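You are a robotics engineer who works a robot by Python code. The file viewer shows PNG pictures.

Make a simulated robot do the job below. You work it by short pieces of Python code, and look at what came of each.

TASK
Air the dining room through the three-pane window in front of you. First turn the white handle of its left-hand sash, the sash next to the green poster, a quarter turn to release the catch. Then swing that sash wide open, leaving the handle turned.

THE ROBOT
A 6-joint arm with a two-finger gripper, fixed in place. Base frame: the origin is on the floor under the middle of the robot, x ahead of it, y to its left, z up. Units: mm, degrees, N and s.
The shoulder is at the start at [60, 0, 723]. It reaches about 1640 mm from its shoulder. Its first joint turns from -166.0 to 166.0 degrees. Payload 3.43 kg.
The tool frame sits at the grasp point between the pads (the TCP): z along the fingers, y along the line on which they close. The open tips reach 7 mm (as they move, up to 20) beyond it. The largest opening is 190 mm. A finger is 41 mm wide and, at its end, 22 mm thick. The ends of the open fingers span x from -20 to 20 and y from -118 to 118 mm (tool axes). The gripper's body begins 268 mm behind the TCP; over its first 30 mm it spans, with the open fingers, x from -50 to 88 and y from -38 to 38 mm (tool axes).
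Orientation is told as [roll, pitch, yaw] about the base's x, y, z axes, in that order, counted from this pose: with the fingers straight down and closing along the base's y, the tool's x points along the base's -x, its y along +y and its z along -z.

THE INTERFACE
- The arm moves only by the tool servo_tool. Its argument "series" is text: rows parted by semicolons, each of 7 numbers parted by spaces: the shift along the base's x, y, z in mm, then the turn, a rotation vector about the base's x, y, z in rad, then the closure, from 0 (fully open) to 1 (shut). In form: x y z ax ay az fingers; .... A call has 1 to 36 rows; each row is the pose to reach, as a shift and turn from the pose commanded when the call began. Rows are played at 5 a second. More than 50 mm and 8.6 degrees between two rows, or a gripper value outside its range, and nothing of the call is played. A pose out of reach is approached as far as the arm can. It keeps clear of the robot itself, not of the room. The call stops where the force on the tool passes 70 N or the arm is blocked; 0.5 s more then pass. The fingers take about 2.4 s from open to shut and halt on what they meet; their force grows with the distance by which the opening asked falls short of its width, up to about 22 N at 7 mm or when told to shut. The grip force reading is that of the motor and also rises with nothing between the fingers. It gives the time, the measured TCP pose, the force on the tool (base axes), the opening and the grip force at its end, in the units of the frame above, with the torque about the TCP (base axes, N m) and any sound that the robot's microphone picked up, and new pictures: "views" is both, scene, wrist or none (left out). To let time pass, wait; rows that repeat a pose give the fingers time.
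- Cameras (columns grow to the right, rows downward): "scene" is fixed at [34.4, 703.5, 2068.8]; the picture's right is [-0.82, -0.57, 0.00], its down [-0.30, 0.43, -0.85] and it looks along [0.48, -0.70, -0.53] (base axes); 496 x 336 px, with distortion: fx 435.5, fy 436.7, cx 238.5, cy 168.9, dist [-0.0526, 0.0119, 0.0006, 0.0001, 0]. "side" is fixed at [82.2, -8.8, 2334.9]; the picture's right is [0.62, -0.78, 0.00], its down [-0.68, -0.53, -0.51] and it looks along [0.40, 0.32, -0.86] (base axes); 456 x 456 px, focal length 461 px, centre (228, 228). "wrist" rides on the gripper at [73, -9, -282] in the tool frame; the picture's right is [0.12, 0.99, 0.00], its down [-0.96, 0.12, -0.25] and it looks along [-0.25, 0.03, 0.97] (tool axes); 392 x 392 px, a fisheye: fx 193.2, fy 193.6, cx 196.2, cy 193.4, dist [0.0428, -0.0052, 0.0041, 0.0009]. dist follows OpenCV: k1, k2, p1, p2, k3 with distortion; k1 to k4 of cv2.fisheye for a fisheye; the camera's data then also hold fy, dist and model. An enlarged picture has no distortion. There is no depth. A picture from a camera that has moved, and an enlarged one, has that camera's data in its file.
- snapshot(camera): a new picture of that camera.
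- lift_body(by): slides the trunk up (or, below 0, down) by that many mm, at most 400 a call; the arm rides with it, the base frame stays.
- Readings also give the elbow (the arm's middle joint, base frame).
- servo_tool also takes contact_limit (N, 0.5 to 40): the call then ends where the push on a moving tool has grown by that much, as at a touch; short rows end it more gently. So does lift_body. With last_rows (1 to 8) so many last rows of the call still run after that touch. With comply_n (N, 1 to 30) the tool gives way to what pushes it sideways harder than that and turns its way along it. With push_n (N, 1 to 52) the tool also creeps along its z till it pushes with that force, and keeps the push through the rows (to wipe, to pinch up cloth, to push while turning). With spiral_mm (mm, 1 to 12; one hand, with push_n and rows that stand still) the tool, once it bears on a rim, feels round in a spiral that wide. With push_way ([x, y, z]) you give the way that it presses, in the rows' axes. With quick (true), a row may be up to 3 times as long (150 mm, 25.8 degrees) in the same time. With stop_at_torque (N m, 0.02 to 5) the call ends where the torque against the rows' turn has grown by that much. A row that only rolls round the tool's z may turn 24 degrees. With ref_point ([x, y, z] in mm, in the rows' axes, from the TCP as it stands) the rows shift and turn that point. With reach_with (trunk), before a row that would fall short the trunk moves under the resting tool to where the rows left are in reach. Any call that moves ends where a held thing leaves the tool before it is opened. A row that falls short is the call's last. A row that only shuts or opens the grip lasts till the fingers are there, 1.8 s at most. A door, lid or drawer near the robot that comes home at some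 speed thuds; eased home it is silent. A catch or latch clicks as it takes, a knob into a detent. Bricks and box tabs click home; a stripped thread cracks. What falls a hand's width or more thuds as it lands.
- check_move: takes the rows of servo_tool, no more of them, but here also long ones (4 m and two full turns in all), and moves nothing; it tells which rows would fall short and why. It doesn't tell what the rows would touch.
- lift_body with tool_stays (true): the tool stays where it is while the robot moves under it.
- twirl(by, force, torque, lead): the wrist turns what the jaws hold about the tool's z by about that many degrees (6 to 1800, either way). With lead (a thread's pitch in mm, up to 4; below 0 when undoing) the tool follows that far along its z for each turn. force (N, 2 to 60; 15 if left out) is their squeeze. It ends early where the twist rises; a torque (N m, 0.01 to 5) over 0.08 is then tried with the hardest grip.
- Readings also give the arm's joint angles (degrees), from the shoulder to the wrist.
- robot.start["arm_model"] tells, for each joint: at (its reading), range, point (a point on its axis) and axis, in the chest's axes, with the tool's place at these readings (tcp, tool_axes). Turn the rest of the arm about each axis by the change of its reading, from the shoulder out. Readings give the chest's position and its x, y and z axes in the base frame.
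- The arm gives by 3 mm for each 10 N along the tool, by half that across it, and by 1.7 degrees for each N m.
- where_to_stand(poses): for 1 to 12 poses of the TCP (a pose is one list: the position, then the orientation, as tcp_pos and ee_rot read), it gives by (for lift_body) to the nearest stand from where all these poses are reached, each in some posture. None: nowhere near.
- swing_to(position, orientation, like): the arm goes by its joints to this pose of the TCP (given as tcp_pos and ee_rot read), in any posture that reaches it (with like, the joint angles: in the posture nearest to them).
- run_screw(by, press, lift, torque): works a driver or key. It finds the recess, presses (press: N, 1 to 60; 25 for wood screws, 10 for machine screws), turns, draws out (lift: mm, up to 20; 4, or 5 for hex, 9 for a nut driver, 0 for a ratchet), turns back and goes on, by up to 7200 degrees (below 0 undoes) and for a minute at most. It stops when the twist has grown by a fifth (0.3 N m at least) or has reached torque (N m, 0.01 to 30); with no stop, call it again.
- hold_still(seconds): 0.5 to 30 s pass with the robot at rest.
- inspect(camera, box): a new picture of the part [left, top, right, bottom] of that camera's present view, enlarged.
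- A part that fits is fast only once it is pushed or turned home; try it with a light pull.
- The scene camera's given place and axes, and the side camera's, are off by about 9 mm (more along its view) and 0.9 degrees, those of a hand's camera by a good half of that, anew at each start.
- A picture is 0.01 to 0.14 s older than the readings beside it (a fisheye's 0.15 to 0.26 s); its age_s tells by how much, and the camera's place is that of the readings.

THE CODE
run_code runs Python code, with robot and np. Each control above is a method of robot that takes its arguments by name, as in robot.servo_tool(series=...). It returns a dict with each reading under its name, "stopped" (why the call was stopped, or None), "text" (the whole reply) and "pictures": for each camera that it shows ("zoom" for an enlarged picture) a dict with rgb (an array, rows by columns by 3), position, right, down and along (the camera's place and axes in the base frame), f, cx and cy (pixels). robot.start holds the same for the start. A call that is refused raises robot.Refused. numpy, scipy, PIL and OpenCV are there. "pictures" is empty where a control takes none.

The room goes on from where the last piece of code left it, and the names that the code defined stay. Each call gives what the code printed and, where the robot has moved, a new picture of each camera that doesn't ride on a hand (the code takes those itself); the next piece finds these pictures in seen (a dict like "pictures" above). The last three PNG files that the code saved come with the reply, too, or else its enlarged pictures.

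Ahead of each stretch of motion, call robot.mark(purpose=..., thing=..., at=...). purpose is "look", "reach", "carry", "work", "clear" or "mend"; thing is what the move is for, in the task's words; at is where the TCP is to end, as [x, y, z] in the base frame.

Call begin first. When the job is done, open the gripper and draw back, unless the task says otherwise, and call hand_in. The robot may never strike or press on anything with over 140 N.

Request:
begin()

```text
The code runs in /workdir/runs/start0.
time: 0.0
tcp_pos: [537.6, -112.9, 1224.6]
ee_rot: [0.1, -0.1, 0.1]
wrist_force: [-0.8, 0.6, -0.6]
wrist_torque: [0.0, 0.0, 0.0]
gripper_width: 189.8
grasp_force: 0.0
joint angles: [13.3, -2.2, 0.0, 73.8, 0.0, 108.5, -13.3]
elbow: [79.8, -7.2, 1433.4]
trunk travel left (down, up): [-98.0, 142.0]
chest position: [0.5, -0.1, 722.6]
chest axes: [[1.0, 0.0, 0.0], [0.0, 1.0, 0.0], [0.0, 0.0, 1.0]]
at 0 s; pictures: scene, side
```

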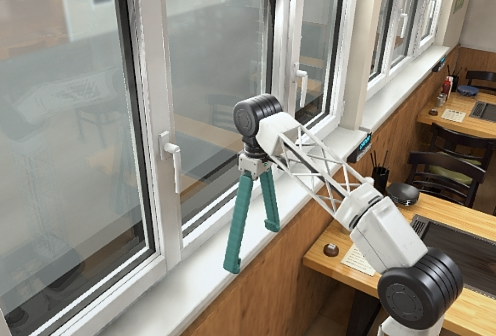

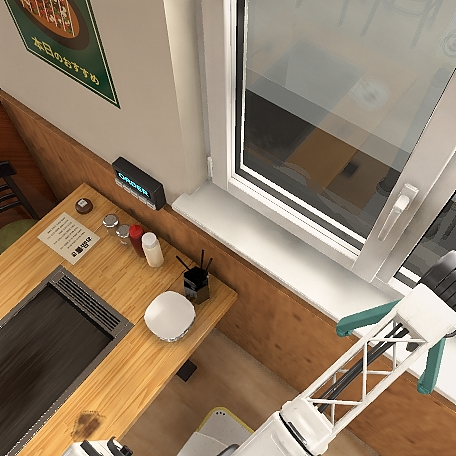

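```python
import pprint
s=robot.start
for k,v in s.items():
    if k!='pictures': print(k, pprint.pformat(v))
for k,v in s['pictures'].items():
    print(k,{a:b for a,b in v.items() if a!='rgb'})
from PIL import Image
z1=robot.inspect(camera='scene',box=[130,115,215,200])
z2=robot.inspect(camera='side',box=[360,172,440,252])
w=robot.snapshot(camera='wrist')
for n,z in (('z1',z1),('z2',z2),('w',w)):
    for k,v in z['pictures'].items():
        print(n,k,v['rgb'].shape,{a:b for a,b in v.items() if a!='rgb'})
        Image.fromarray(v['rgb']).resize((900,900),Image.LANCZOS).save(n+'.png')
```

```text
stopped None
text ('time: 0.0\n'
 'tcp_pos: [537.6, -112.9, 1224.6]\n'
 'ee_rot: [0.1, -0.1, 0.1]\n'
 'wrist_force: [-0.8, 0.6, -0.6]\n'
 'wrist_torque: [0.0, 0.0, 0.0]\n'
 'gripper_width: 189.8\n'
 'grasp_force: 0.0\n'
 'joint angles: [13.3, -2.2, 0.0, 73.8, 0.0, 108.5, -13.3]\n'
 'elbow: [79.8, -7.2, 1433.4]\n'
 'trunk travel left (down, up): [-98.0, 142.0]\n'
 'chest position: [0.5, -0.1, 722.6]\n'
 'chest axes: [[1.0, 0.0, 0.0], [0.0, 1.0, 0.0], [0.0, 0.0, 1.0]]')
time 0.0
tcp_pos [537.6, -112.9, 1224.6]
ee_rot [0.1, -0.1, 0.1]
wrist_force [-0.8, 0.6, -0.6]
wrist_torque [0.0, 0.0, 0.0]
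gripper_width 189.8
grasp_force 0.0
joint angles [13.3, -2.2, 0.0, 73.8, 0.0, 108.5, -13.3]
elbow [79.8, -7.2, 1433.4]
trunk travel left (down, up) [-98.0, 142.0]
chest position [0.5, -0.1, 722.6]
chest axes [[1.0, 0.0, 0.0], [0.0, 1.0, 0.0], [0.0, 0.0, 1.0]]
arm_model {'at': [13.29, -2.24, 0.0, 73.79, 0.0, 108.46, -13.29],
 'axis': [[0.0, 0.0, -1.0],
          [0.2299, 0.9732, 0.0],
          [0.0, 0.0, 0.0],
          [0.2299, 0.9732, 0.0],
          [0.9232, -0.2181, 0.3165],
          [0.2299, 0.9732, 0.0],
          [0.0, 0.0, -1.0]],
 'point': [[60.0, 0.0, -214.3],
           [60.0, 0.0, 0.1],
           [51.9, 1.9, 212.2],
           [79.3, -4.6, 709.0],
           [216.1, -36.9, 806.1],
           [537.7, -112.9, 916.3],
           [537.7, -112.9, 846.3]],
 'range': [[-164.0, 164.0],
           [-84.0, 118.0],
           [0.0, 0.0],
           [2.0, 147.0],
           [-164.0, 164.0],
           [-115.0, 115.0],
           [-172.0, 172.0]],
 'slides': [False, False, False, False, False, False, False],
 'tcp': [537.7, -112.9, 501.3],
 'tool_axes': [[-1.0, 0.0, 0.0], [0.0, 1.0, 0.0], [0.0, 0.0, -1.0]]}
scene {'position': array([  34.4,  703.5, 2068.8]), 'right': array([-0.824 , -0.5667,  0.    ]), 'down': array([-0.2987,  0.4344, -0.8497]), 'along': array([ 0.4815, -0.7001, -0.5272]), 'f': 435.5, 'cx': 238.5, 'cy': 168.9, 'fy': 436.7, 'dist': array([-0.0526,  0.0119,  0.0006,  0.0001,  0.    ]), 'model': 'radial', 'age_s': 0.032}
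wrist {'position': array([ 464. , -122.1, 1507.2]), 'right': array([-1.194e-01,  9.929e-01, -8.000e-04]), 'down': array([0.9624, 0.1159, 0.2457]), 'along': array([ 0.244 ,  0.0285, -0.9693]), 'f': 193.2, 'cx': 196.2, 'cy': 193.4, 'fy': 193.6, 'dist': array([ 0.0428, -0.0052,  0.0041,  0.0009]), 'model': 'fisheye', 'age_s': 0.167}
side {'position': array([  82.2,   -8.8, 2334.9]), 'right': array([ 0.6196, -0.7849,  0.    ]), 'down': array([-0.675 , -0.5328, -0.5105]), 'along': array([ 0.4007,  0.3163, -0.8599]), 'f': 461.3, 'cx': 228.0, 'cy': 228.0, 'age_s': 0.035}
z1 zoom (331, 496, 3) {'position': array([  34.4,  703.5, 2068.8]), 'right': array([-0.824 , -0.5667,  0.    ]), 'down': array([-0.2987,  0.4344, -0.8497]), 'along': array([ 0.4815, -0.7001, -0.5272]), 'f': 1692.3, 'cx': 505.3, 'cy': 209.8, 'age_s': 0.032}
z2 zoom (456, 456, 3) {'position': array([  82.2,   -8.8, 2334.9]), 'right': array([ 0.6196, -0.7849,  0.    ]), 'down': array([-0.675 , -0.5328, -0.5105]), 'along': array([ 0.4007,  0.3163, -0.8599]), 'f': 2629.3, 'cx': -752.4, 'cy': 319.2, 'age_s': 0.035}
w wrist (392, 392, 3) {'position': array([ 464. , -122.1, 1507.2]), 'right': array([-1.194e-01,  9.929e-01, -8.000e-04]), 'down': array([0.9624, 0.1159, 0.2457]), 'along': array([ 0.244 ,  0.0285, -0.9693]), 'f': 193.2, 'cx': 196.2, 'cy': 193.4, 'fy': 193.6, 'dist': array([ 0.0428, -0.0052,  0.0041,  0.0009]), 'model': 'fisheye', 'age_s': 0.167}
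at 0 s; pictures: z1.png, z2.png, w.png
```

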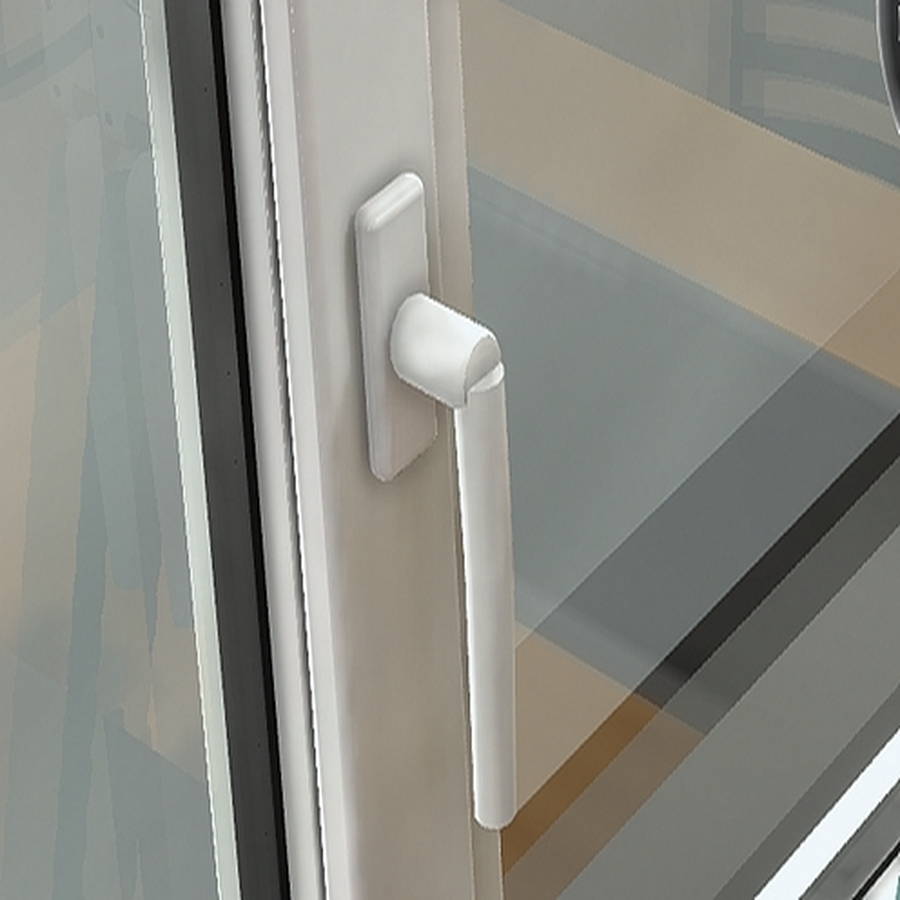

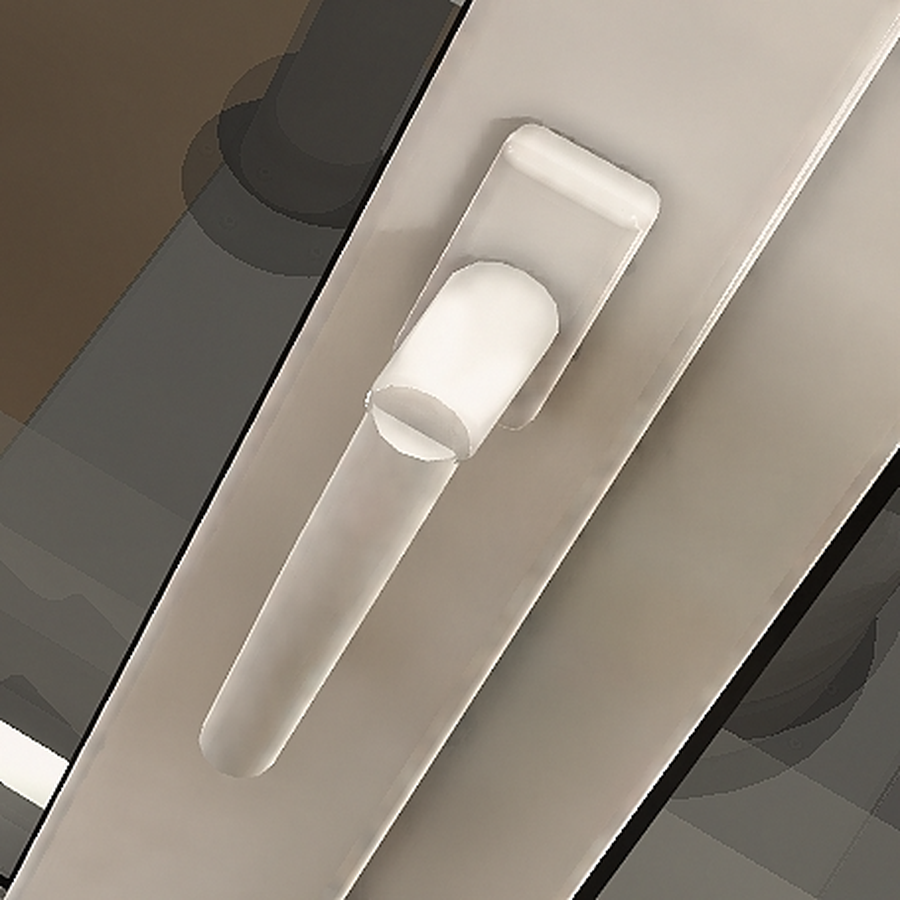

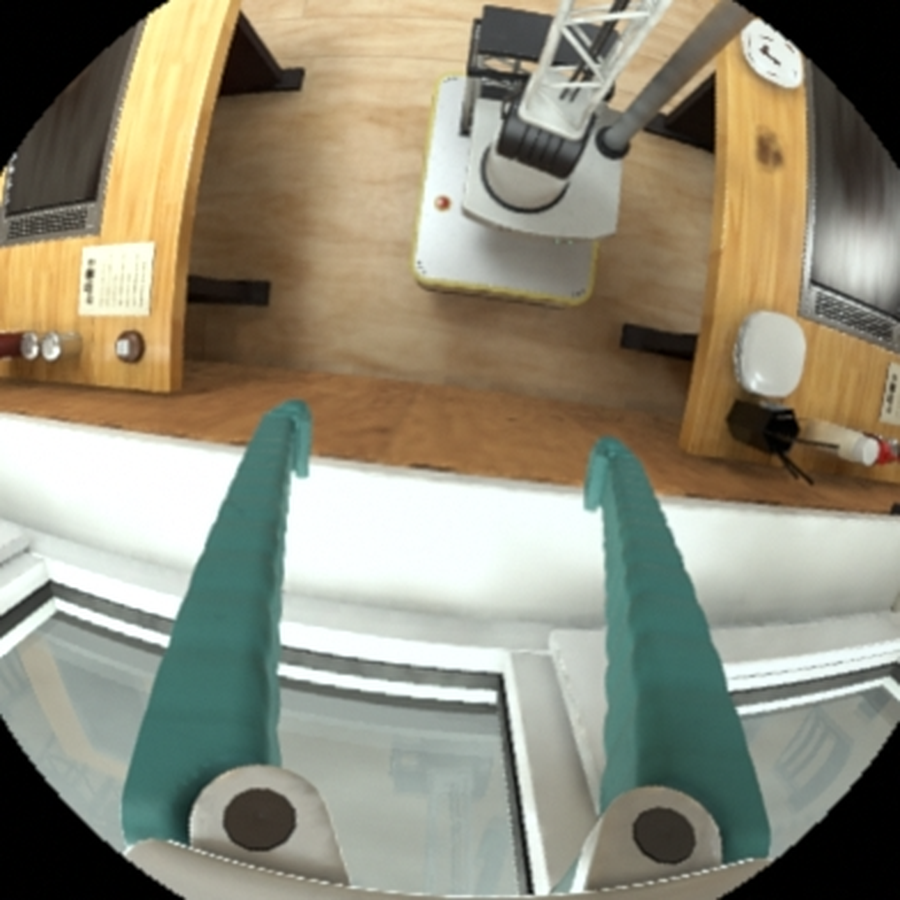

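```python
import cv2
from PIL import ImageDraw
from scipy.spatial.transform import Rotation as Rot
def ray(c,u,v):
    fx=c['f'];fy=c.get('fy',fx)
    K=np.array([[fx,0,c['cx']],[0,fy,c['cy']],[0,0,1.]])
    p=np.array([[[u,v]]],float)
    m=c.get('model')
    if m=='fisheye': x,y=cv2.fisheye.undistortPoints(p,K,np.array(c['dist'],float))[0,0]
    elif m=='radial': x,y=cv2.undistortPoints(p,K,np.array(c['dist'],float))[0,0]
    else: x,y=(u-c['cx'])/fx,(v-c['cy'])/fy
    d=x*np.array(c['right'])+y*np.array(c['down'])+np.array(c['along'])
    return np.array(c['position'],float),d/np.linalg.norm(d)
def proj(c,P):
    P=np.atleast_2d(np.array(P,float))-c['position']
    Q=np.stack([P@c['right'],P@c['down'],P@c['along']],1)
    fx=c['f'];fy=c.get('fy',fx)
    K=np.array([[fx,0,c['cx']],[0,fy,c['cy']],[0,0,1.]])
    m=c.get('model')
    if m=='fisheye': return cv2.fisheye.projectPoints(Q[None],np.zeros(3),np.zeros(3),K,np.array(c['dist'],float))[0][0]
    return cv2.projectPoints(Q,np.zeros(3),np.zeros(3),K,np.array(c['dist'],float) if m else None)[0][:,0]
def tri(*rs):
    A=np.zeros((3,3));b=np.zeros(3)
    for o,d in rs:
        M=np.eye(3)-np.outer(d,d);A+=M;b+=M@o
    P=np.linalg.solve(A,b)
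    return P.round(1),[round(float(np.linalg.norm(np.cross(P-o,d))),1) for o,d in rs]
def plane(r,ax,val):
    o,d=r; return (o+d*(val-o[ax])/d[ax]).round(1)
def save(c,n,k=2):
    im=Image.fromarray(c['rgb']); im.resize((im.width*k,im.height*k),Image.LANCZOS).save(n+'.png')
Z1=z1['pictures']['zoom'];Z2=z2['pictures']['zoom'];W0=w['pictures']['wrist']
a=lambda u,v:ray(Z1,u*496/900,v*331/900)
b=lambda u,v:ray(Z2,u*456/900,v*456/900)
print('hub front',tri(a(483,372),b(418,423)))
print('tip',tri(a(495,815),b(238,745)))
print('plate top',tri(a(392,200),b(580,175)))
z3=robot.inspect(camera='side',box=[165,110,285,230])['pictures']['zoom'];save(z3,'z3')
z4=robot.inspect(camera='side',box=[310,180,450,320])['pictures']['zoom'];save(z4,'z4')
z5=robot.inspect(camera='scene',box=[90,190,270,310])['pictures']['zoom'];save(z5,'z5')
```

```text
hub front (array([ 679.9,   35.3, 1558.3]), [6.6, 6.6])
tip (array([ 687.2,   34.9, 1432.2]), [6.7, 6.7])
plate top (array([ 717.8,   35.3, 1591.5]), [6.8, 6.8])
at 0 s; pictures: z3.png, z4.png, z5.png
```

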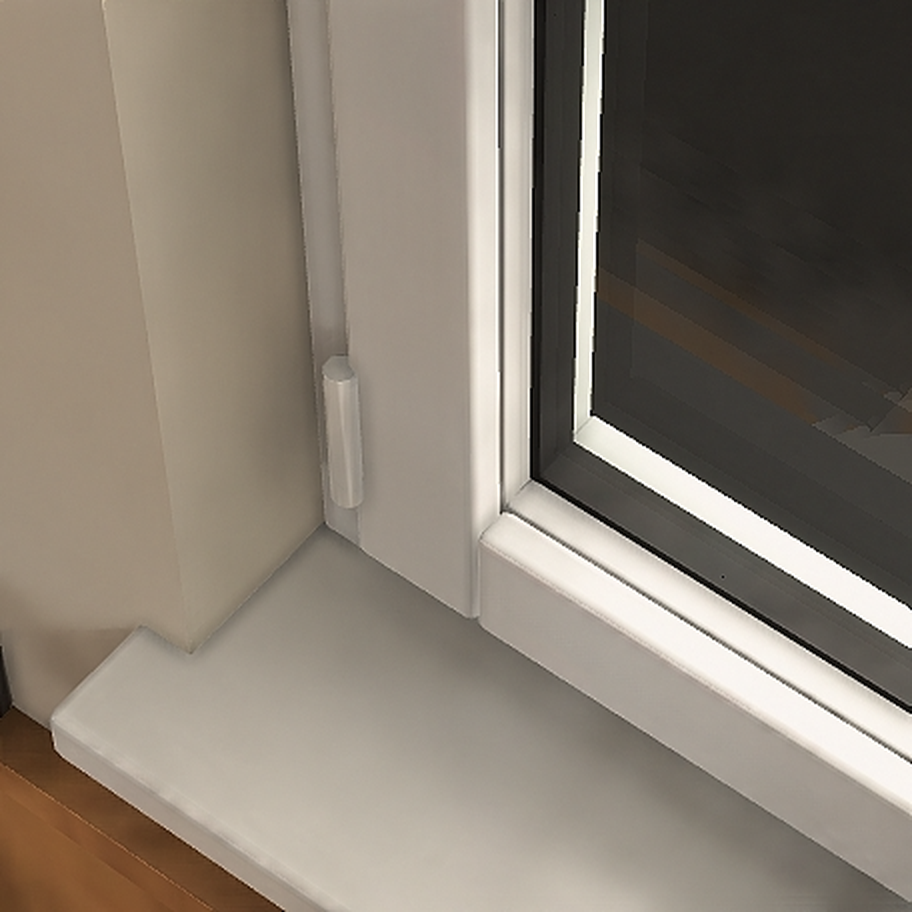

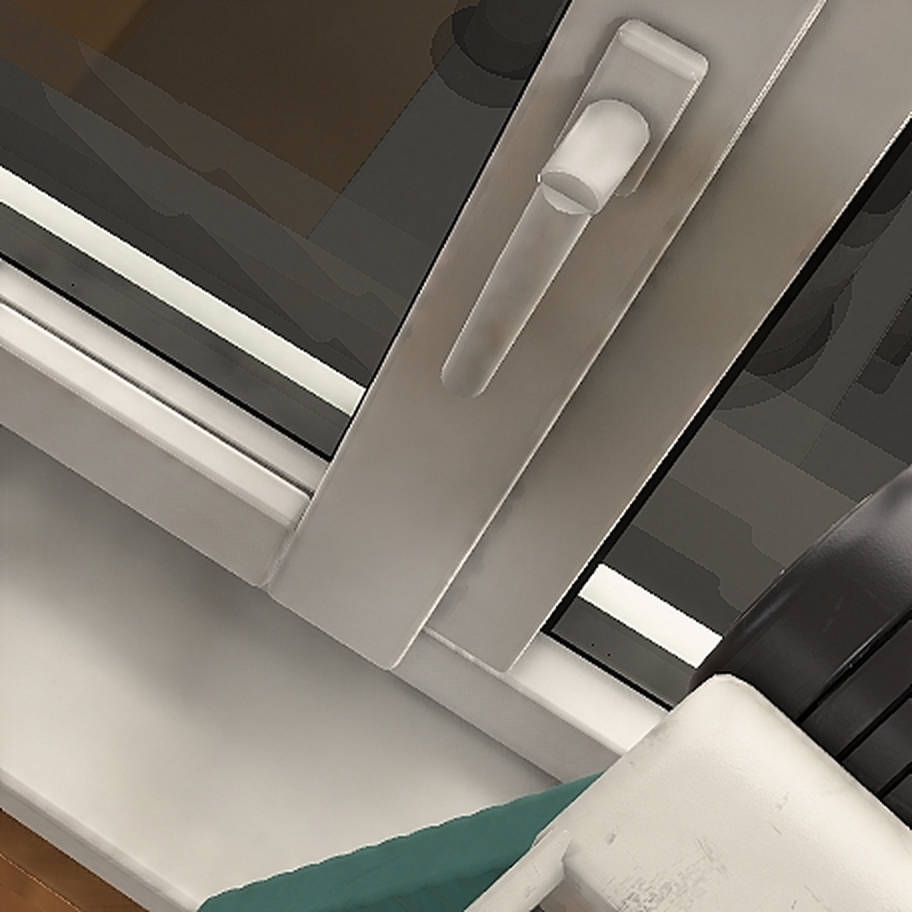

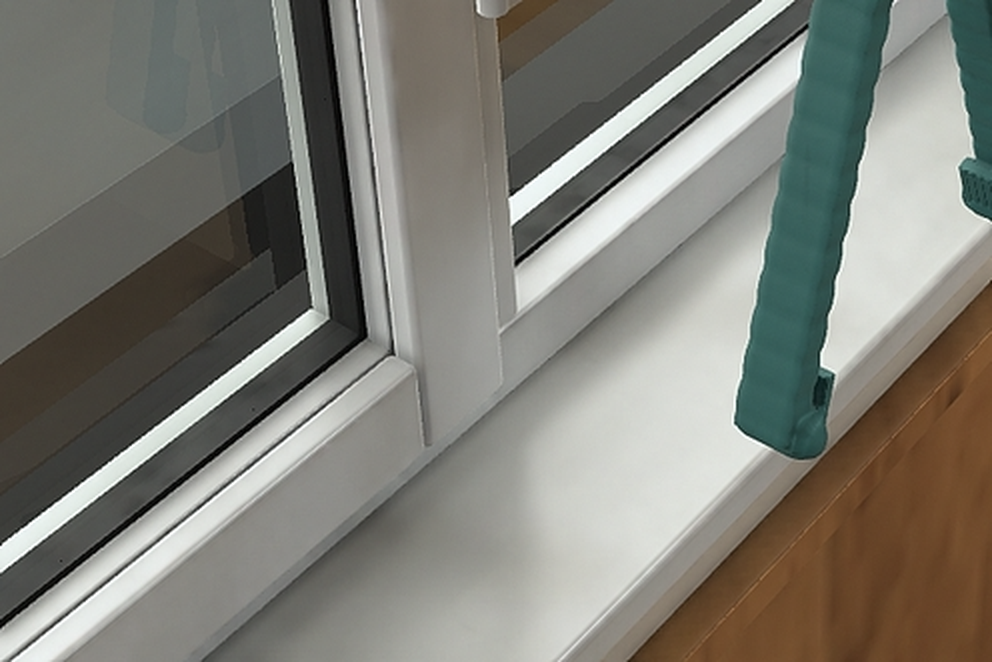

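```python
r3=lambda u,v:ray(z3,u/2,v/2); r4=lambda u,v:ray(z4,u/2,v/2); r5=lambda u,v:ray(z5,u/2,v/2); rw=lambda u,v:ray(W0,u*392/900,v*392/900)
print('corner',tri(r4(393,668),r5(502,385)),tri(r4(393,668),r5(502,385),rw(550,631)))
print('corner2',tri(r4(268,590),r5(428,447)))
P,_=tri(r4(393,668),r5(502,385))
for nm,r in (('c',r4(393,668)),('c2',r4(268,590)),('c3',r4(0,424)),('l1',r3(475,618)),('l2',r3(360,547))):
    print(nm,plane(r,2,P[2]))
for nm,r in (('c',r5(502,385)),('c2',r5(428,447)),('c3',r5(160,662))):
    print(nm,plane(r,2,P[2]))
for nm,r in (('c',rw(550,631)),('c2',rw(606,630)),('c3',rw(712,629)),('c4',rw(895,612))):
    print(nm,plane(r,2,P[2]))
print('sill edge wrist')
for uv in ((0,413),(240,445),(320,457),(580,486),(670,497),(890,514)):
    print(plane(rw(*uv),2,P[2]-35))
print('hinge',plane(r3(340,370),0,722),plane(r3(347,503),0,722))
S0=robot.start['pictures']
save(S0['scene'],'a');save(S0['side'],'b')
z6=robot.inspect(camera='side',box=[316,270,456,410])['pictures']['zoom'];save(z6,'z6')
```

```text
corner (array([ 736.3,    3.9, 1143.8]), [7.7, 7.7]) (array([ 732. ,    7.4, 1151.2]), [7.9, 8.5, 2.8])
corner2 (array([ 734.1,   64.9, 1147.5]), [6.9, 6.9])
c [ 744.9    5.6 1143.8]
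c2 [ 743.8   66.8 1143.8]
c3 [ 740.7  204.  1143.8]
l1 [ 741.8  513.9 1143.8]
l2 [ 740.4  574.3 1143.8]
c [ 727.     5.  1143.8]
c2 [ 728.6   63.1 1143.8]
c3 [ 738.   242.8 1143.8]
c [ 738.7   13.1 1143.8]
c2 [ 735.2   74.4 1143.8]
c3 [ 735.8  211.3 1143.8]
c4 [ 735.7  591.3 1143.8]
sill edge wrist
[ 593.5 -705.6 1108.8]
[ 590.3 -317.8 1108.8]
[ 591.9 -233.  1108.8]
[ 591.1   20.3 1108.8]
[ 593.2  122.3 1108.8]
[ 591.1  518.8 1108.8]
hinge [ 722.   563.8 1285.7] [ 722.   563.8 1202. ]
at 0 s; pictures: a.png, b.png, z6.png
```

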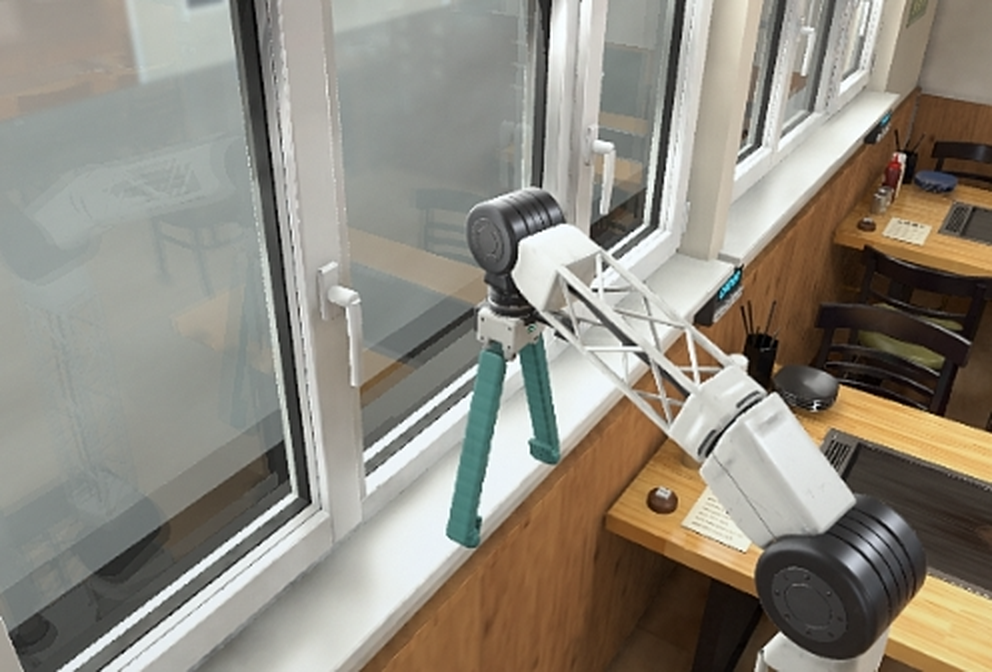

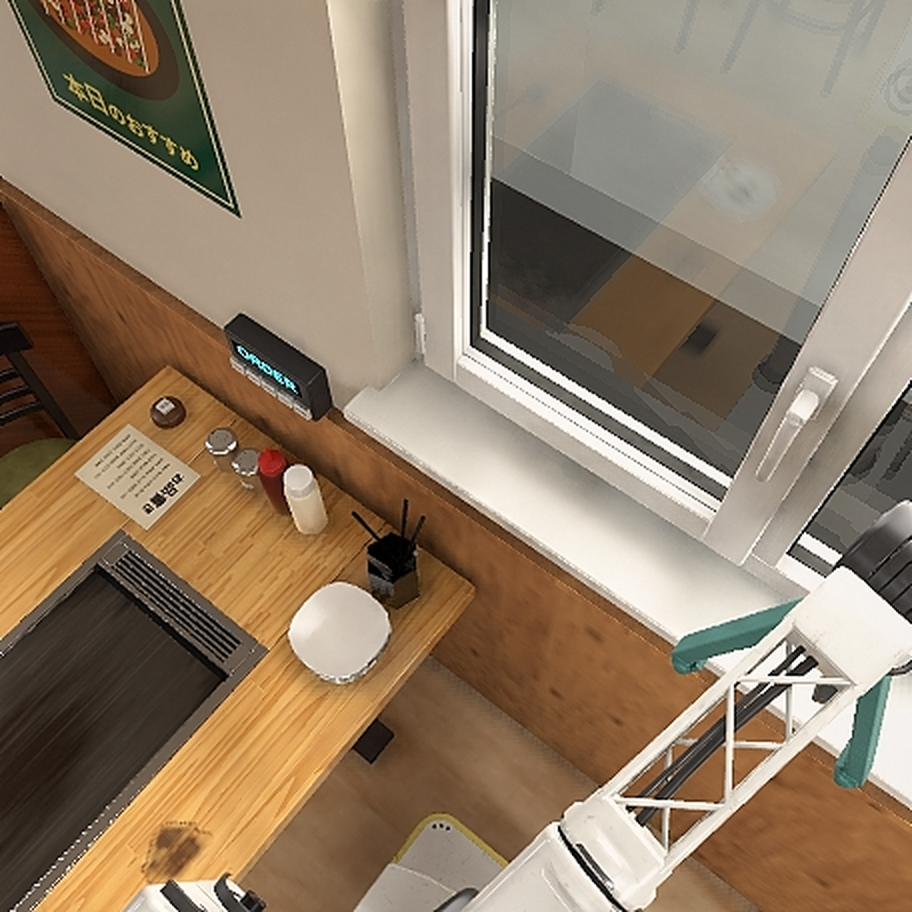

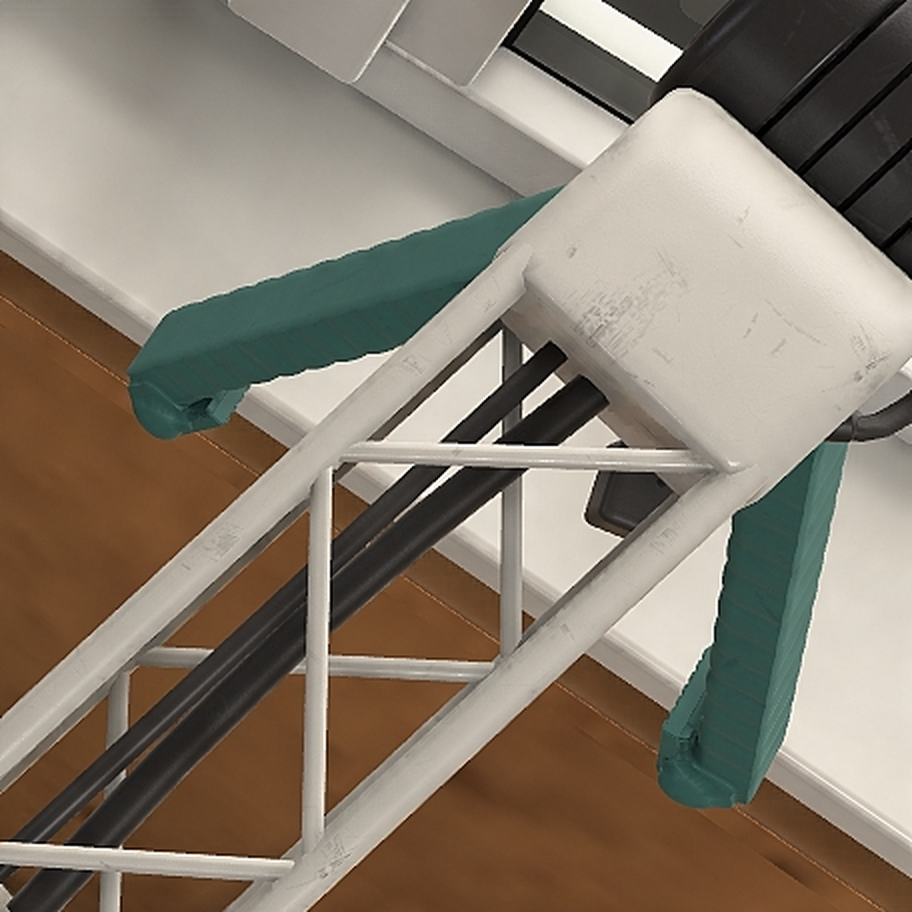

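```python
for z in (300,400,500,600): print('mast base',z,plane(rw(612,140),2,z), 'armbase',plane(rw(527,170),2,z))
for z in (900,1000,1100,1200): print('mast top',z,plane(rw(732,15),2,z))
m=robot.inspect(camera='wrist',box=[170,0,350,150])['pictures']['zoom'];save(m,'m')
m2=robot.inspect(camera='side',box=[230,0,456,226])['pictures']['zoom'];save(m2,'m2')
m3=robot.inspect(camera='scene',box=[210,80,496,336])['pictures']['zoom'];save(m3,'m3')
AM=robot.start['arm_model']
def fk(q,lift=0):
    T=np.eye(4);pts=[]
    for i in range(7):
        p=np.array(AM['point'][i]);ax=np.array(AM['axis'][i])
        pts.append(T[:3,:3]@p+T[:3,3])
        if np.linalg.norm(ax)>0:
            R=Rot.from_rotvec(ax/np.linalg.norm(ax)*np.radians(q[i]-AM['at'][i])).as_matrix()
            M=np.eye(4);M[:3,:3]=R;M[:3,3]=p-R@p;T=T@M
    off=np.array([0.5,-0.1,722.6+lift])
    return T[:3,:3]@np.array(AM['tcp'])+T[:3,3]+off, T[:3,:3]@np.array(AM['tool_axes']).T, np.array(pts)+off
from scipy.optimize import least_squares
def ik(P,R,q0,lift=0):
    idx=[0,1,3,4,5,6]
    def f(x):
        q=np.zeros(7);q[idx]=x;p,r,_=fk(q,lift)
        return np.r_[p-P,300*Rot.from_matrix(r@R.T).as_rotvec(),1e-3*(x-np.array(q0)[idx])]
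    s=least_squares(f,np.array(q0,float)[idx]);q=np.zeros(7);q[idx]=s.x
    return q,np.linalg.norm(s.fun[:6])
R0=np.diag([-1.,1,-1])
Rx=lambda a:Rot.from_euler('x',a,degrees=True).as_matrix()
Ry=lambda a:Rot.from_euler('y',a,degrees=True).as_matrix()
Rz=lambda a:Rot.from_euler('z',a,degrees=True).as_matrix()
np.set_printoptions(suppress=True,precision=1,linewidth=160)
HUB=np.array([684,37,1558.]);HG=np.array([724,570,0.])
for dl in (0,25,40):
    print('delta',dl)
    q=np.array(AM['at'])
    Rg=Ry(-(90-dl))@R0
    for t in (0,30,60,90):
        P=HUB+Rx(t)@[0,0,-70];R=Rx(t)@Rg
        q,e=ik(P,R,q);print(' turn',t,q,round(e,1),fk(q)[2][3],fk(q)[2][5])
    for th in range(10,91,10):
        P2=HG+Rz(-th)@(P-HG);R2=Rz(-th)@R
        q,e=ik(P2,R2,q);print(' swing',th,q,round(e,1),fk(q)[2][3],fk(q)[2][5])
```

```text
mast base 300 [-164.5  260.9  300. ] armbase [-17.   28.2 300. ]
mast base 400 [-112.5  229.2  400. ] armbase [ 22.9  15.8 400. ]
mast base 500 [-60.4 197.5 500. ] armbase [ 62.7   3.3 500. ]
mast base 600 [ -8.3 165.8 600. ] armbase [102.5  -9.1 600. ]
mast top 900 [-179.4  278.3  900. ]
mast top 1000 [ -73.5  212.3 1000. ]
mast top 1100 [  32.5  146.4 1100. ]
mast top 1200 [ 138.5   80.5 1200. ]
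delta 0
 turn 0 [-10.1 -27.9   0.  110.  -52.3  12.8  51.6] 0.0 [-224.2  -50.9 1370.2] [ 269.   37. 1488.]
 turn 30 [-19.1 -27.    0.  108.5 -66.9  20.8  95.5] 0.0 [-203.3  -91.5 1374.6] [ 269.    72.  1497.4]
 turn 60 [-25.1 -25.7   0.  105.  -68.3  27.2 126. ] 0.0 [-178.8 -112.4 1380.8] [ 269.    97.6 1523. ]
 turn 90 [-27.2 -24.5   0.  100.3 -64.5  30.4 151. ] 0.0 [-162.4 -114.7 1386.1] [ 269.  107. 1558.]
 swing 10 [-55.1 -24.4   0.  100.3 -83.5  65.9 164.5] 0.0 [ -82.4 -204.7 1386.5] [ 195.5  193.  1558. ]
 swing 20 [-75.1 -19.4   0.   97.6 -91.   95.  168.1] 0.0 [  11.4 -184.4 1405.7] [ 138.1  290.5 1558. ]
 swing 30 [-84.5 -11.8   0.   92.2 -94.4 114.2 169.4] 0.0 [  51.2  -98.4 1425. ] [  98.5  396.5 1558. ]
 swing 40 [-88.1  -3.1   0.   84.2 -96.9 127.5 168.8] 0.0 [  60.9    9.2 1431.8] [  77.8  507.8 1558. ]
 swing 50 [ -88.5    6.3    0.    73.5 -101.3  137.5  164.9] 0.0 [  63.8  125.1 1420.7] [  76.9  620.9 1558. ]
 swing 60 [ -87.3   16.6    0.    59.3 -110.7  144.7  155.1] 0.0 [  72.4  247.7 1387.1] [  95.5  732.5 1558. ]
 swing 70 [ -85.    29.3    0.    38.  -129.7  146.8  135.2] 0.0 [  94.1  386.6 1316.2] [ 133.3  839.2 1558. ]
 swing 80 [ -82.7   45.5    0.     9.2 -152.   137.4  112.5] 27.4 [ 129.   533.6 1184.7] [ 178.6  920.8 1520. ]
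 swing 90 [ -79.9   49.9    0.     9.2 -161.6  136.4  105.7] 81.8 [ 161.1  563.2 1141.7] [ 234.   971.9 1445.7]
delta 25
 turn 0 [ -8.5 -19.8   0.   84.9 -10.   50.6  10.1] 0.0 [-132.   -29.1 1404.6] [ 307.9   37.  1663.4]
 turn 30 [  3.6 -20.5   0.   87.1  21.2  47.7  11.6] 0.0 [-142.6   12.6 1402.1] [ 307.9  -15.7 1649.3]
 turn 60 [ 12.3 -21.5   0.   92.5  50.   46.1  14.6] 0.0 [-150.    46.  1398.3] [ 307.9  -54.3 1610.7]
 turn 90 [ 15.4 -22.8   0.   99.5  74.8  42.2  20.1] 0.0 [-162.1   61.3 1393.2] [ 307.9  -68.4 1558. ]
 swing 10 [ -5.5 -31.4   0.  103.   28.1  20.6  63.5] 0.0 [-265.9  -31.4 1351.5] [ 203.3   13.6 1558. ]
 swing 20 [-64.3 -32.8   0.  103.4 -78.9  61.3 157.8] 0.0 [ -87.9 -309.2 1343.5] [ 114.6  112.4 1558. ]
 swing 30 [-94.1 -25.2   0.  100.7 -92.3  98.8 165.3] 0.0 [  79.  -257.6 1383.2] [  44.4  225.2 1558. ]
 swing 40 [-100.7  -15.3    0.    94.8  -95.   115.2  168.4] 0.0 [  86.6 -138.2 1417.8] [  -5.1  348.4 1558. ]
 swing 50 [-101.    -4.8    0.    85.9  -96.4  125.5  169.1] 0.0 [  62.7  -11.3 1431.8] [ -32.5  478.4 1558. ]
 swing 60 [-99.1   6.1   0.   73.8 -99.6 133.2 166.1] 0.0 [  41.2  121.3 1421.1] [ -36.9  611.2 1558. ]
 swing 70 [ -96.1   18.     0.    57.2 -107.5  138.8  157.2] 0.0 [  32.7  262.1 1381. ] [ -18.2  742.7 1558. ]
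 swing 80 [ -92.5   34.     0.    29.  -125.5  138.7  136.5] 0.0 [  41.8  434.5 1282.8] [  23.1  868.9 1558. ]
 swing 90 [ -89.7   47.     0.     9.2 -140.4  132.   122. ] 47.4 [  63.9  550.  1170.3] [  66.3  949.2 1495. ]
delta 40
 turn 0 [ -6.9 -11.    0.   66.7  -5.5  74.6   5.9] 0.0 [ -27.2  -10.8 1426.3] [ 366.1   37.  1754.8]
 turn 30 [ 11.3 -12.2   0.   71.3  29.3  72.3   6.7] 0.0 [ -41.    20.2 1424.3] [ 366.1  -61.4 1728.4]
 turn 60 [ 23.6 -13.9   0.   82.   59.7  71.1   8.4] 0.0 [ -53.4   49.5 1420.9] [ 366.1 -133.4 1656.4]
 turn 90 [ 27.6 -16.    0.   95.3  85.6  68.   11.6] 0.0 [ -72.3   69.3 1415.9] [ 366.1 -159.8 1558. ]
 swing 10 [ 25.1 -26.9   0.  101.4  79.5  56.6  18.7] 0.0 [-190.8  117.7 1375.3] [ 244.8  -86.5 1558. ]
 swing 20 [ -5.  -36.2   0.  104.2  35.6  26.4  57.4] 0.0 [-317.4  -33.2 1321.9] [ 138.1    6.7 1558. ]
 swing 30 [-95.6 -33.3   0.  103.6 -88.5  85.8 160.2] 0.0 [  94.4 -347.1 1340.2] [  49.2  117.  1558. ]
 swing 40 [-108.3  -23.     0.    99.6  -94.4  107.8  165.9] 0.0 [ 133.9 -221.5 1392.4] [ -19.3  241.  1558. ]
 swing 50 [-108.5  -12.1    0.    92.4  -95.2  118.1  169. ] 0.0 [  92.7  -96.2 1424.6] [ -65.1  375.1 1558. ]
 swing 60 [-106.    -0.8    0.    81.9  -96.5  125.5  168.9] 0.0 [  50.3   35.7 1430.9] [ -86.9  515.1 1558. ]
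 swing 70 [-102.4   10.9    0.    67.6 -100.4  131.4  164.5] 0.0 [  21.8  175.8 1408.6] [ -84.2  656.7 1558. ]
 swing 80 [ -98.4   24.3    0.    46.9 -109.9  135.1  152.9] 0.0 [  11.7  331.  1348. ] [ -56.8  795.8 1558. ]
 swing 90 [ -94.6   44.6    0.     9.2 -130.   128.6  128.1] 17.7 [  18.2  528.7 1193.4] [ -12.5  912.4 1534.9]
at 0 s; pictures: m.png, m2.png, m3.png
```

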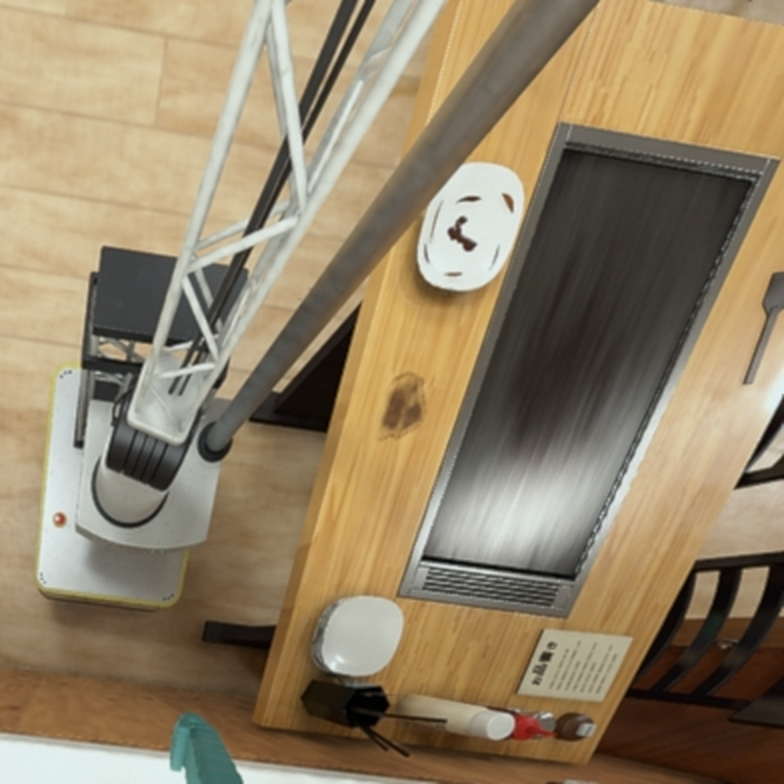

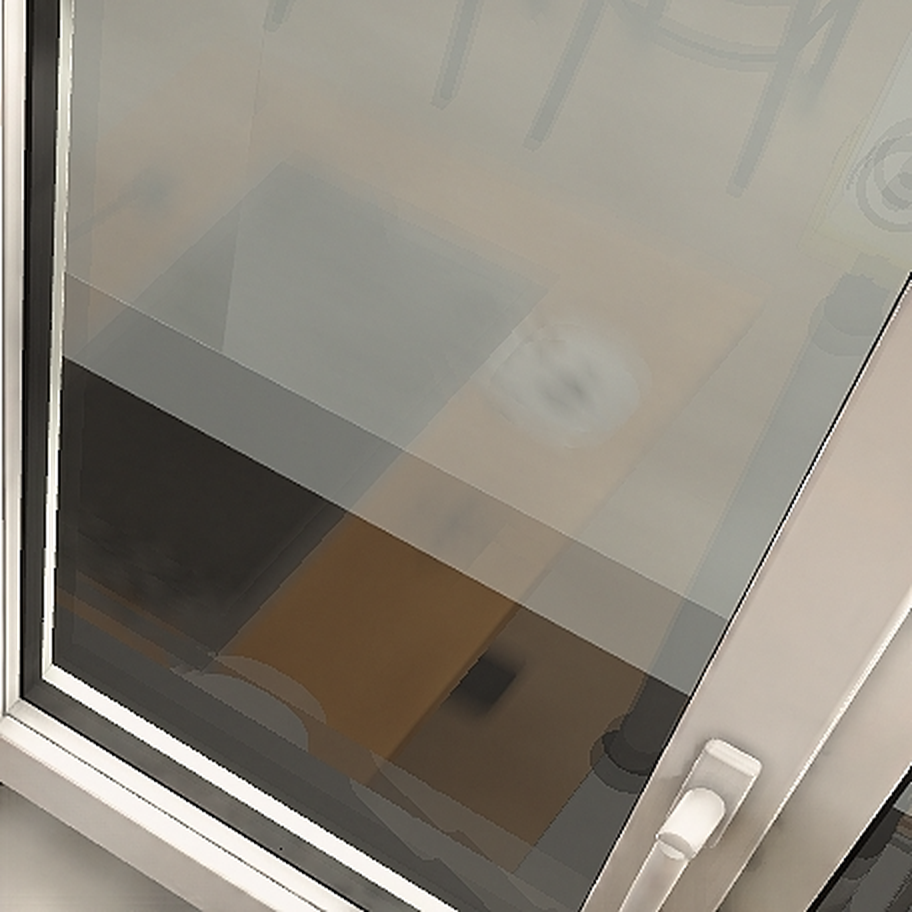

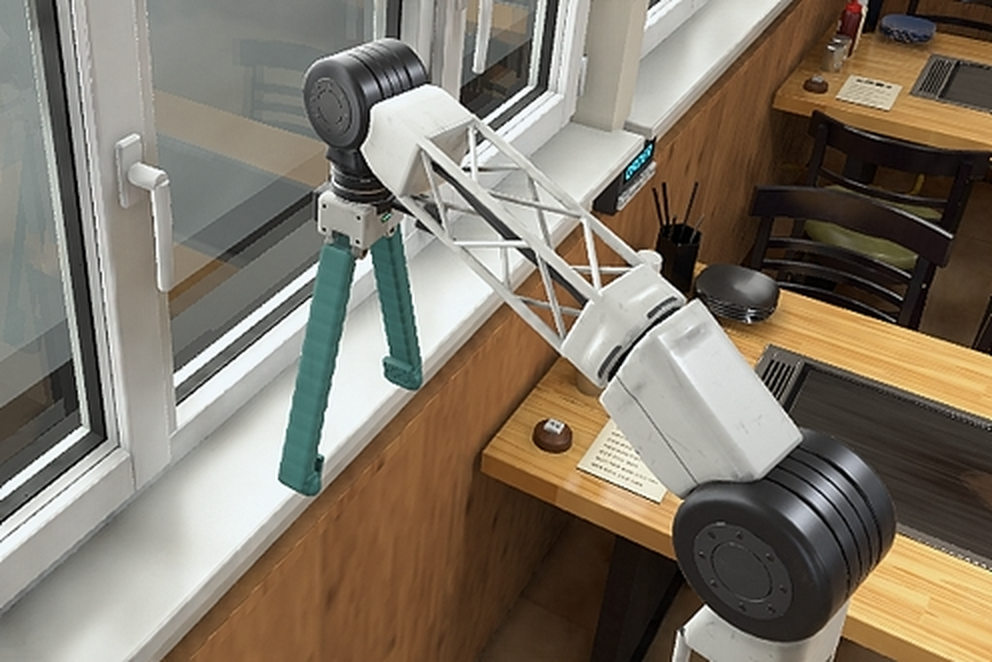

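```python
from scipy.spatial.transform import Slerp
def RofE(e): return Rot.from_euler('xyz',e,degrees=True).as_matrix()@R0
CMD=[np.array(robot.start['tcp_pos']),R0.copy()]
def rows(path,base=None):
    P0,Rc=base or CMD
    return '; '.join(' '.join('%.4f'%x for x in np.r_[P-P0,Rot.from_matrix(R@Rc.T).as_rotvec(),g]) for P,R,g in path)
def steps(path):
    pp=[(CMD[0],CMD[1],0)]+list(path)
    return max(np.linalg.norm(a[0]-b[0]) for a,b in zip(pp,pp[1:])),max(np.degrees(Rot.from_matrix(a[1]@b[1].T).magnitude()) for a,b in zip(pp,pp[1:]))
def go(path,**kw):
    global last
    last=robot.servo_tool(series=rows(path),**kw)
    if last['stopped']: CMD[:]=[np.array(last['tcp_pos']),RofE(last['ee_rot'])]
    else: CMD[:]=[path[-1][0].copy(),path[-1][1].copy()]
    print(last['text']);return last
def ease(n): 
    t=np.arange(1,n+1)/n; return 0.5*t+0.5*(3*t*t-2*t**3)
def line(A,B,n):
    sl=Slerp([0,1],Rot.from_matrix([A[1],B[1]]))
    return [(A[0]+(B[0]-A[0])*s,sl(min(s,1)).as_matrix(),A[2]+(B[2]-A[2])*s) for s in ease(n)]
MAST=np.array([-65,203.])
def report(path,q,every=1,lift=0):
    for i,(P,R,g) in enumerate(path):
        q,e=ik(P,R,q,lift);pts=fk(q,lift)[2]
        d=min(np.linalg.norm((a+(b-a)*s)[:2]-MAST) for a,b in ((pts[1],pts[3]),(pts[3],pts[5]),(pts[5],P)) for s in np.linspace(0,1,30))
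        if i%every==0 or i==len(path)-1: print(i,P,q,'e%.1f'%e,'elb',pts[3],'wr',pts[5],'mast %.0f'%d)
    return q
Rg=Ry(-45)@R0
pre=(np.array([612,37,1495.]),Rg,0.6)
p1=line((CMD[0],CMD[1],0),pre,11)
gr=(HUB+[0,0,-85],Rg,0.6)
p2=line(pre,gr,4)
p3=[(HUB+Rx(t)@[0,0,-85],Rx(t)@Rg,1) for t in np.linspace(10,90,9)]
p4=[(HG+Rz(-t)@(p3[-1][0]-HG),Rz(-t)@p3[-1][1],1) for t in np.linspace(2,20,10)]
print(steps(p1))
report(p1+p2+p3+p4,np.array(AM['at']))
print(robot.check_move(series=rows(p1+p2+p3+p4))['text'])
```

```text
(np.float64(36.07619351284875), np.float64(5.105184072126224))
0 [ 541.8 -104.3 1240. ] [ 12.7  -3.    0.   72.6   0.6 107.9 -12.5] e0.0 elb [  70.7   -2.4 1431.8] wr [ 523.2 -104.3 1654.6] mast 239
1 [ 547.6  -92.7 1261. ] [ 11.8  -4.    0.   71.2   1.3 106.8 -11.4] e0.0 elb [  59.2    0.1 1431.9] wr [ 503.9  -92.7 1673.7] mast 238
2 [ 554.5  -78.8 1286.2] [ 10.6  -5.    0.   69.6   1.9 105.3  -9.9] e0.0 elb [  45.8    2.6 1431.7] wr [ 480.7  -78.8 1694.5] mast 229
3 [ 562.3  -63.1 1314.4] [  9.1  -6.2   0.   68.    2.4 103.4  -8.2] e0.0 elb [  31.5    4.5 1431.3] wr [ 455.3  -63.1 1715.4] mast 221
4 [ 570.6  -46.5 1344.5] [  7.2  -7.4   0.   66.5   2.5 101.1  -6.3] e0.0 elb [  17.     5.3 1430.5] wr [ 429.   -46.5 1734.6] mast 214
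5 [ 579.   -29.4 1375.1] [ 4.9 -8.5  0.  65.1  2.1 98.4 -4.1] e0.0 elb [   3.     4.8 1429.5] wr [ 403.3  -29.4 1751.1] mast 210
6 [ 587.3  -12.8 1405.2] [ 2.3 -9.6  0.  64.1  1.1 95.4 -1.9] e0.0 elb [ -10.     2.7 1428.4] wr [ 379.4  -12.8 1764.4] mast 208
7 [ 595.1    2.9 1433.4] [ -0.6 -10.5   0.   63.3  -0.3  92.4   0.5] e0.0 elb [ -21.3   -1.  1427.1] wr [ 358.5    2.9 1774.4] mast 209
8 [ 602.    16.8 1458.6] [ -3.5 -11.2   0.   62.9  -2.2  89.5   2.7] e0.0 elb [ -30.4   -5.6 1426. ] wr [ 341.1   16.8 1781.4] mast 211
9 [ 607.8   28.4 1479.6] [ -6.1 -11.8   0.   62.6  -4.1  87.    4.7] e0.0 elb [ -37.1  -10.6 1425.1] wr [ 327.8   28.4 1785.9] mast 215
10 [ 612.   37. 1495.] [ -8.2 -12.2   0.   62.5  -5.8  85.1   6.3] e0.0 elb [ -41.4  -14.8 1424.4] wr [ 318.6   37.  1788.4] mast 219
11 [ 626.6   37.  1490.5] [ -7.8 -11.5   0.   62.6  -5.5  84.1   6.1] e0.0 elb [ -32.8  -12.8 1425.6] wr [ 333.2   37.  1784. ] mast 218
12 [ 648.   37. 1484.] [ -7.2 -10.4   0.   62.8  -5.1  82.8   5.7] e0.0 elb [ -19.6  -10.3 1427.3] wr [ 354.6   37.  1777.4] mast 218
13 [ 669.4   37.  1477.5] [-6.7 -9.2  0.  62.9 -4.8 81.6  5.5] e0.0 elb [  -5.8   -8.  1428.7] wr [ 375.9   37.  1770.9] mast 219
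14 [ 684.   37. 1473.] [-6.4 -8.4  0.  62.9 -4.6 80.8  5.3] e0.0 elb [   3.9   -6.5 1429.6] wr [ 390.6   37.  1766.4] mast 221
15 [ 684.    51.8 1474.3] [-0.2 -8.8  0.  63.6  7.  79.8  6. ] e0.0 elb [  -0.9   -0.3 1429.2] wr [ 390.6    0.8 1763.3] mast 213
16 [ 684.    66.1 1478.1] [ 5.9 -9.3  0.  65.4 18.6 78.9  6.5] e0.0 elb [  -6.2    6.8 1428.7] wr [ 390.6  -34.3 1753.9] mast 205
17 [ 684.    79.5 1484.4] [11.5 -9.8  0.  68.  29.9 78.1  6.9] e0.0 elb [ -11.6   14.5 1428. ] wr [ 390.6  -67.2 1738.5] mast 196
18 [ 684.    91.6 1492.9] [ 16.4 -10.4   0.   71.3  40.6  77.4   7.3] e0.0 elb [ -17.1   22.6 1427.3] wr [ 390.6  -97.  1717.7] mast 187
19 [ 684.   102.1 1503.4] [ 20.4 -11.    0.   75.2  50.8  76.7   7.8] e0.0 elb [ -22.6   30.7 1426.3] wr [ 390.6 -122.7 1692. ] mast 177
20 [ 684.   110.6 1515.5] [ 23.5 -11.7   0.   79.6  60.4  76.    8.4] e0.0 elb [ -28.4   38.5 1425.2] wr [ 390.6 -143.5 1662.2] mast 169
21 [ 684.   116.9 1528.9] [ 25.7 -12.4   0.   84.2  69.5  75.2   9.1] e0.0 elb [ -34.7   45.7 1424. ] wr [ 390.6 -158.9 1629.3] mast 160
22 [ 684.   120.7 1543.2] [ 27.  -13.2   0.   89.   78.2  74.1   9.9] e0.0 elb [ -41.7   52.  1422.5] wr [ 390.6 -168.3 1594.2] mast 153
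23 [ 684.  122. 1558.] [ 27.4 -13.9   0.   93.8  86.8  72.7  10.6] e0.0 elb [ -49.7   57.1 1420.9] wr [ 390.6 -171.4 1558. ] mast 147
24 [ 668.4  123.7 1558. ] [ 27.6 -16.1   0.   95.4  86.2  71.   11.4] e0.0 elb [ -73.3   69.9 1415.6] wr [ 364.9 -159.4 1558. ] mast 133
25 [ 652.8  125.9 1558. ] [ 27.7 -18.3   0.   96.9  85.6  69.1  12.3] e0.0 elb [ -96.8   82.3 1409.3] wr [ 339.6 -146.4 1558. ] mast 125
26 [ 637.4  128.6 1558. ] [ 27.5 -20.5   0.   98.2  84.7  67.1  13.4] e0.0 elb [-120.1   93.9 1402. ] wr [ 314.9 -132.5 1558. ] mast 122
27 [ 622.   131.9 1558. ] [ 27.1 -22.7   0.   99.4  83.6  64.9  14.7] e0.0 elb [-143.6  104.3 1393.8] wr [ 290.6 -117.8 1558. ] mast 124
28 [ 606.8  135.8 1558. ] [ 26.3 -24.9   0.  100.5  82.3  62.3  16.3] e0.0 elb [-167.4  112.7 1384.7] wr [ 266.9 -102.3 1558. ] mast 126
29 [ 591.7  140.1 1558. ] [ 25.1 -27.    0.  101.4  80.5  59.4  18.1] e0.0 elb [-191.8  118.1 1374.8] wr [ 243.7  -85.9 1558. ] mast 131
30 [ 576.8  145.  1558. ] [ 23.2 -29.1   0.  102.3  78.2  55.9  20.4] e0.0 elb [-217.3  118.7 1364.3] wr [ 221.1  -68.8 1558. ] mast 137
31 [ 562.1  150.4 1558. ] [ 20.1 -31.1   0.  102.9  74.9  51.5  23.4] e0.0 elb [-244.3  111.4 1353.3] wr [ 199.1  -50.8 1558. ] mast 148
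32 [ 547.5  156.3 1558. ] [ 15.3 -33.    0.  103.5  69.8  45.8  27.8] e0.0 elb [-272.8   90.9 1342. ] wr [ 177.8  -32.1 1558. ] mast 163
33 [ 533.2  162.7 1558. ] [  7.4 -34.8   0.  103.9  60.7  37.9  35.4] e0.0 elb [-300.9   47.  1331. ] wr [ 157.1  -12.7 1558. ] mast 185
would fall short: row 27, 28, 29, 30, 31, 32, 33, 34 (row 27: the arm would meet the robot's body; short by 3.0 mm and 0.0 degrees; another posture of the arm reaches the last pose; with reach_with the robot looks for a place from which the rows are in reach)
at 0 s; pictures: scene, side
```

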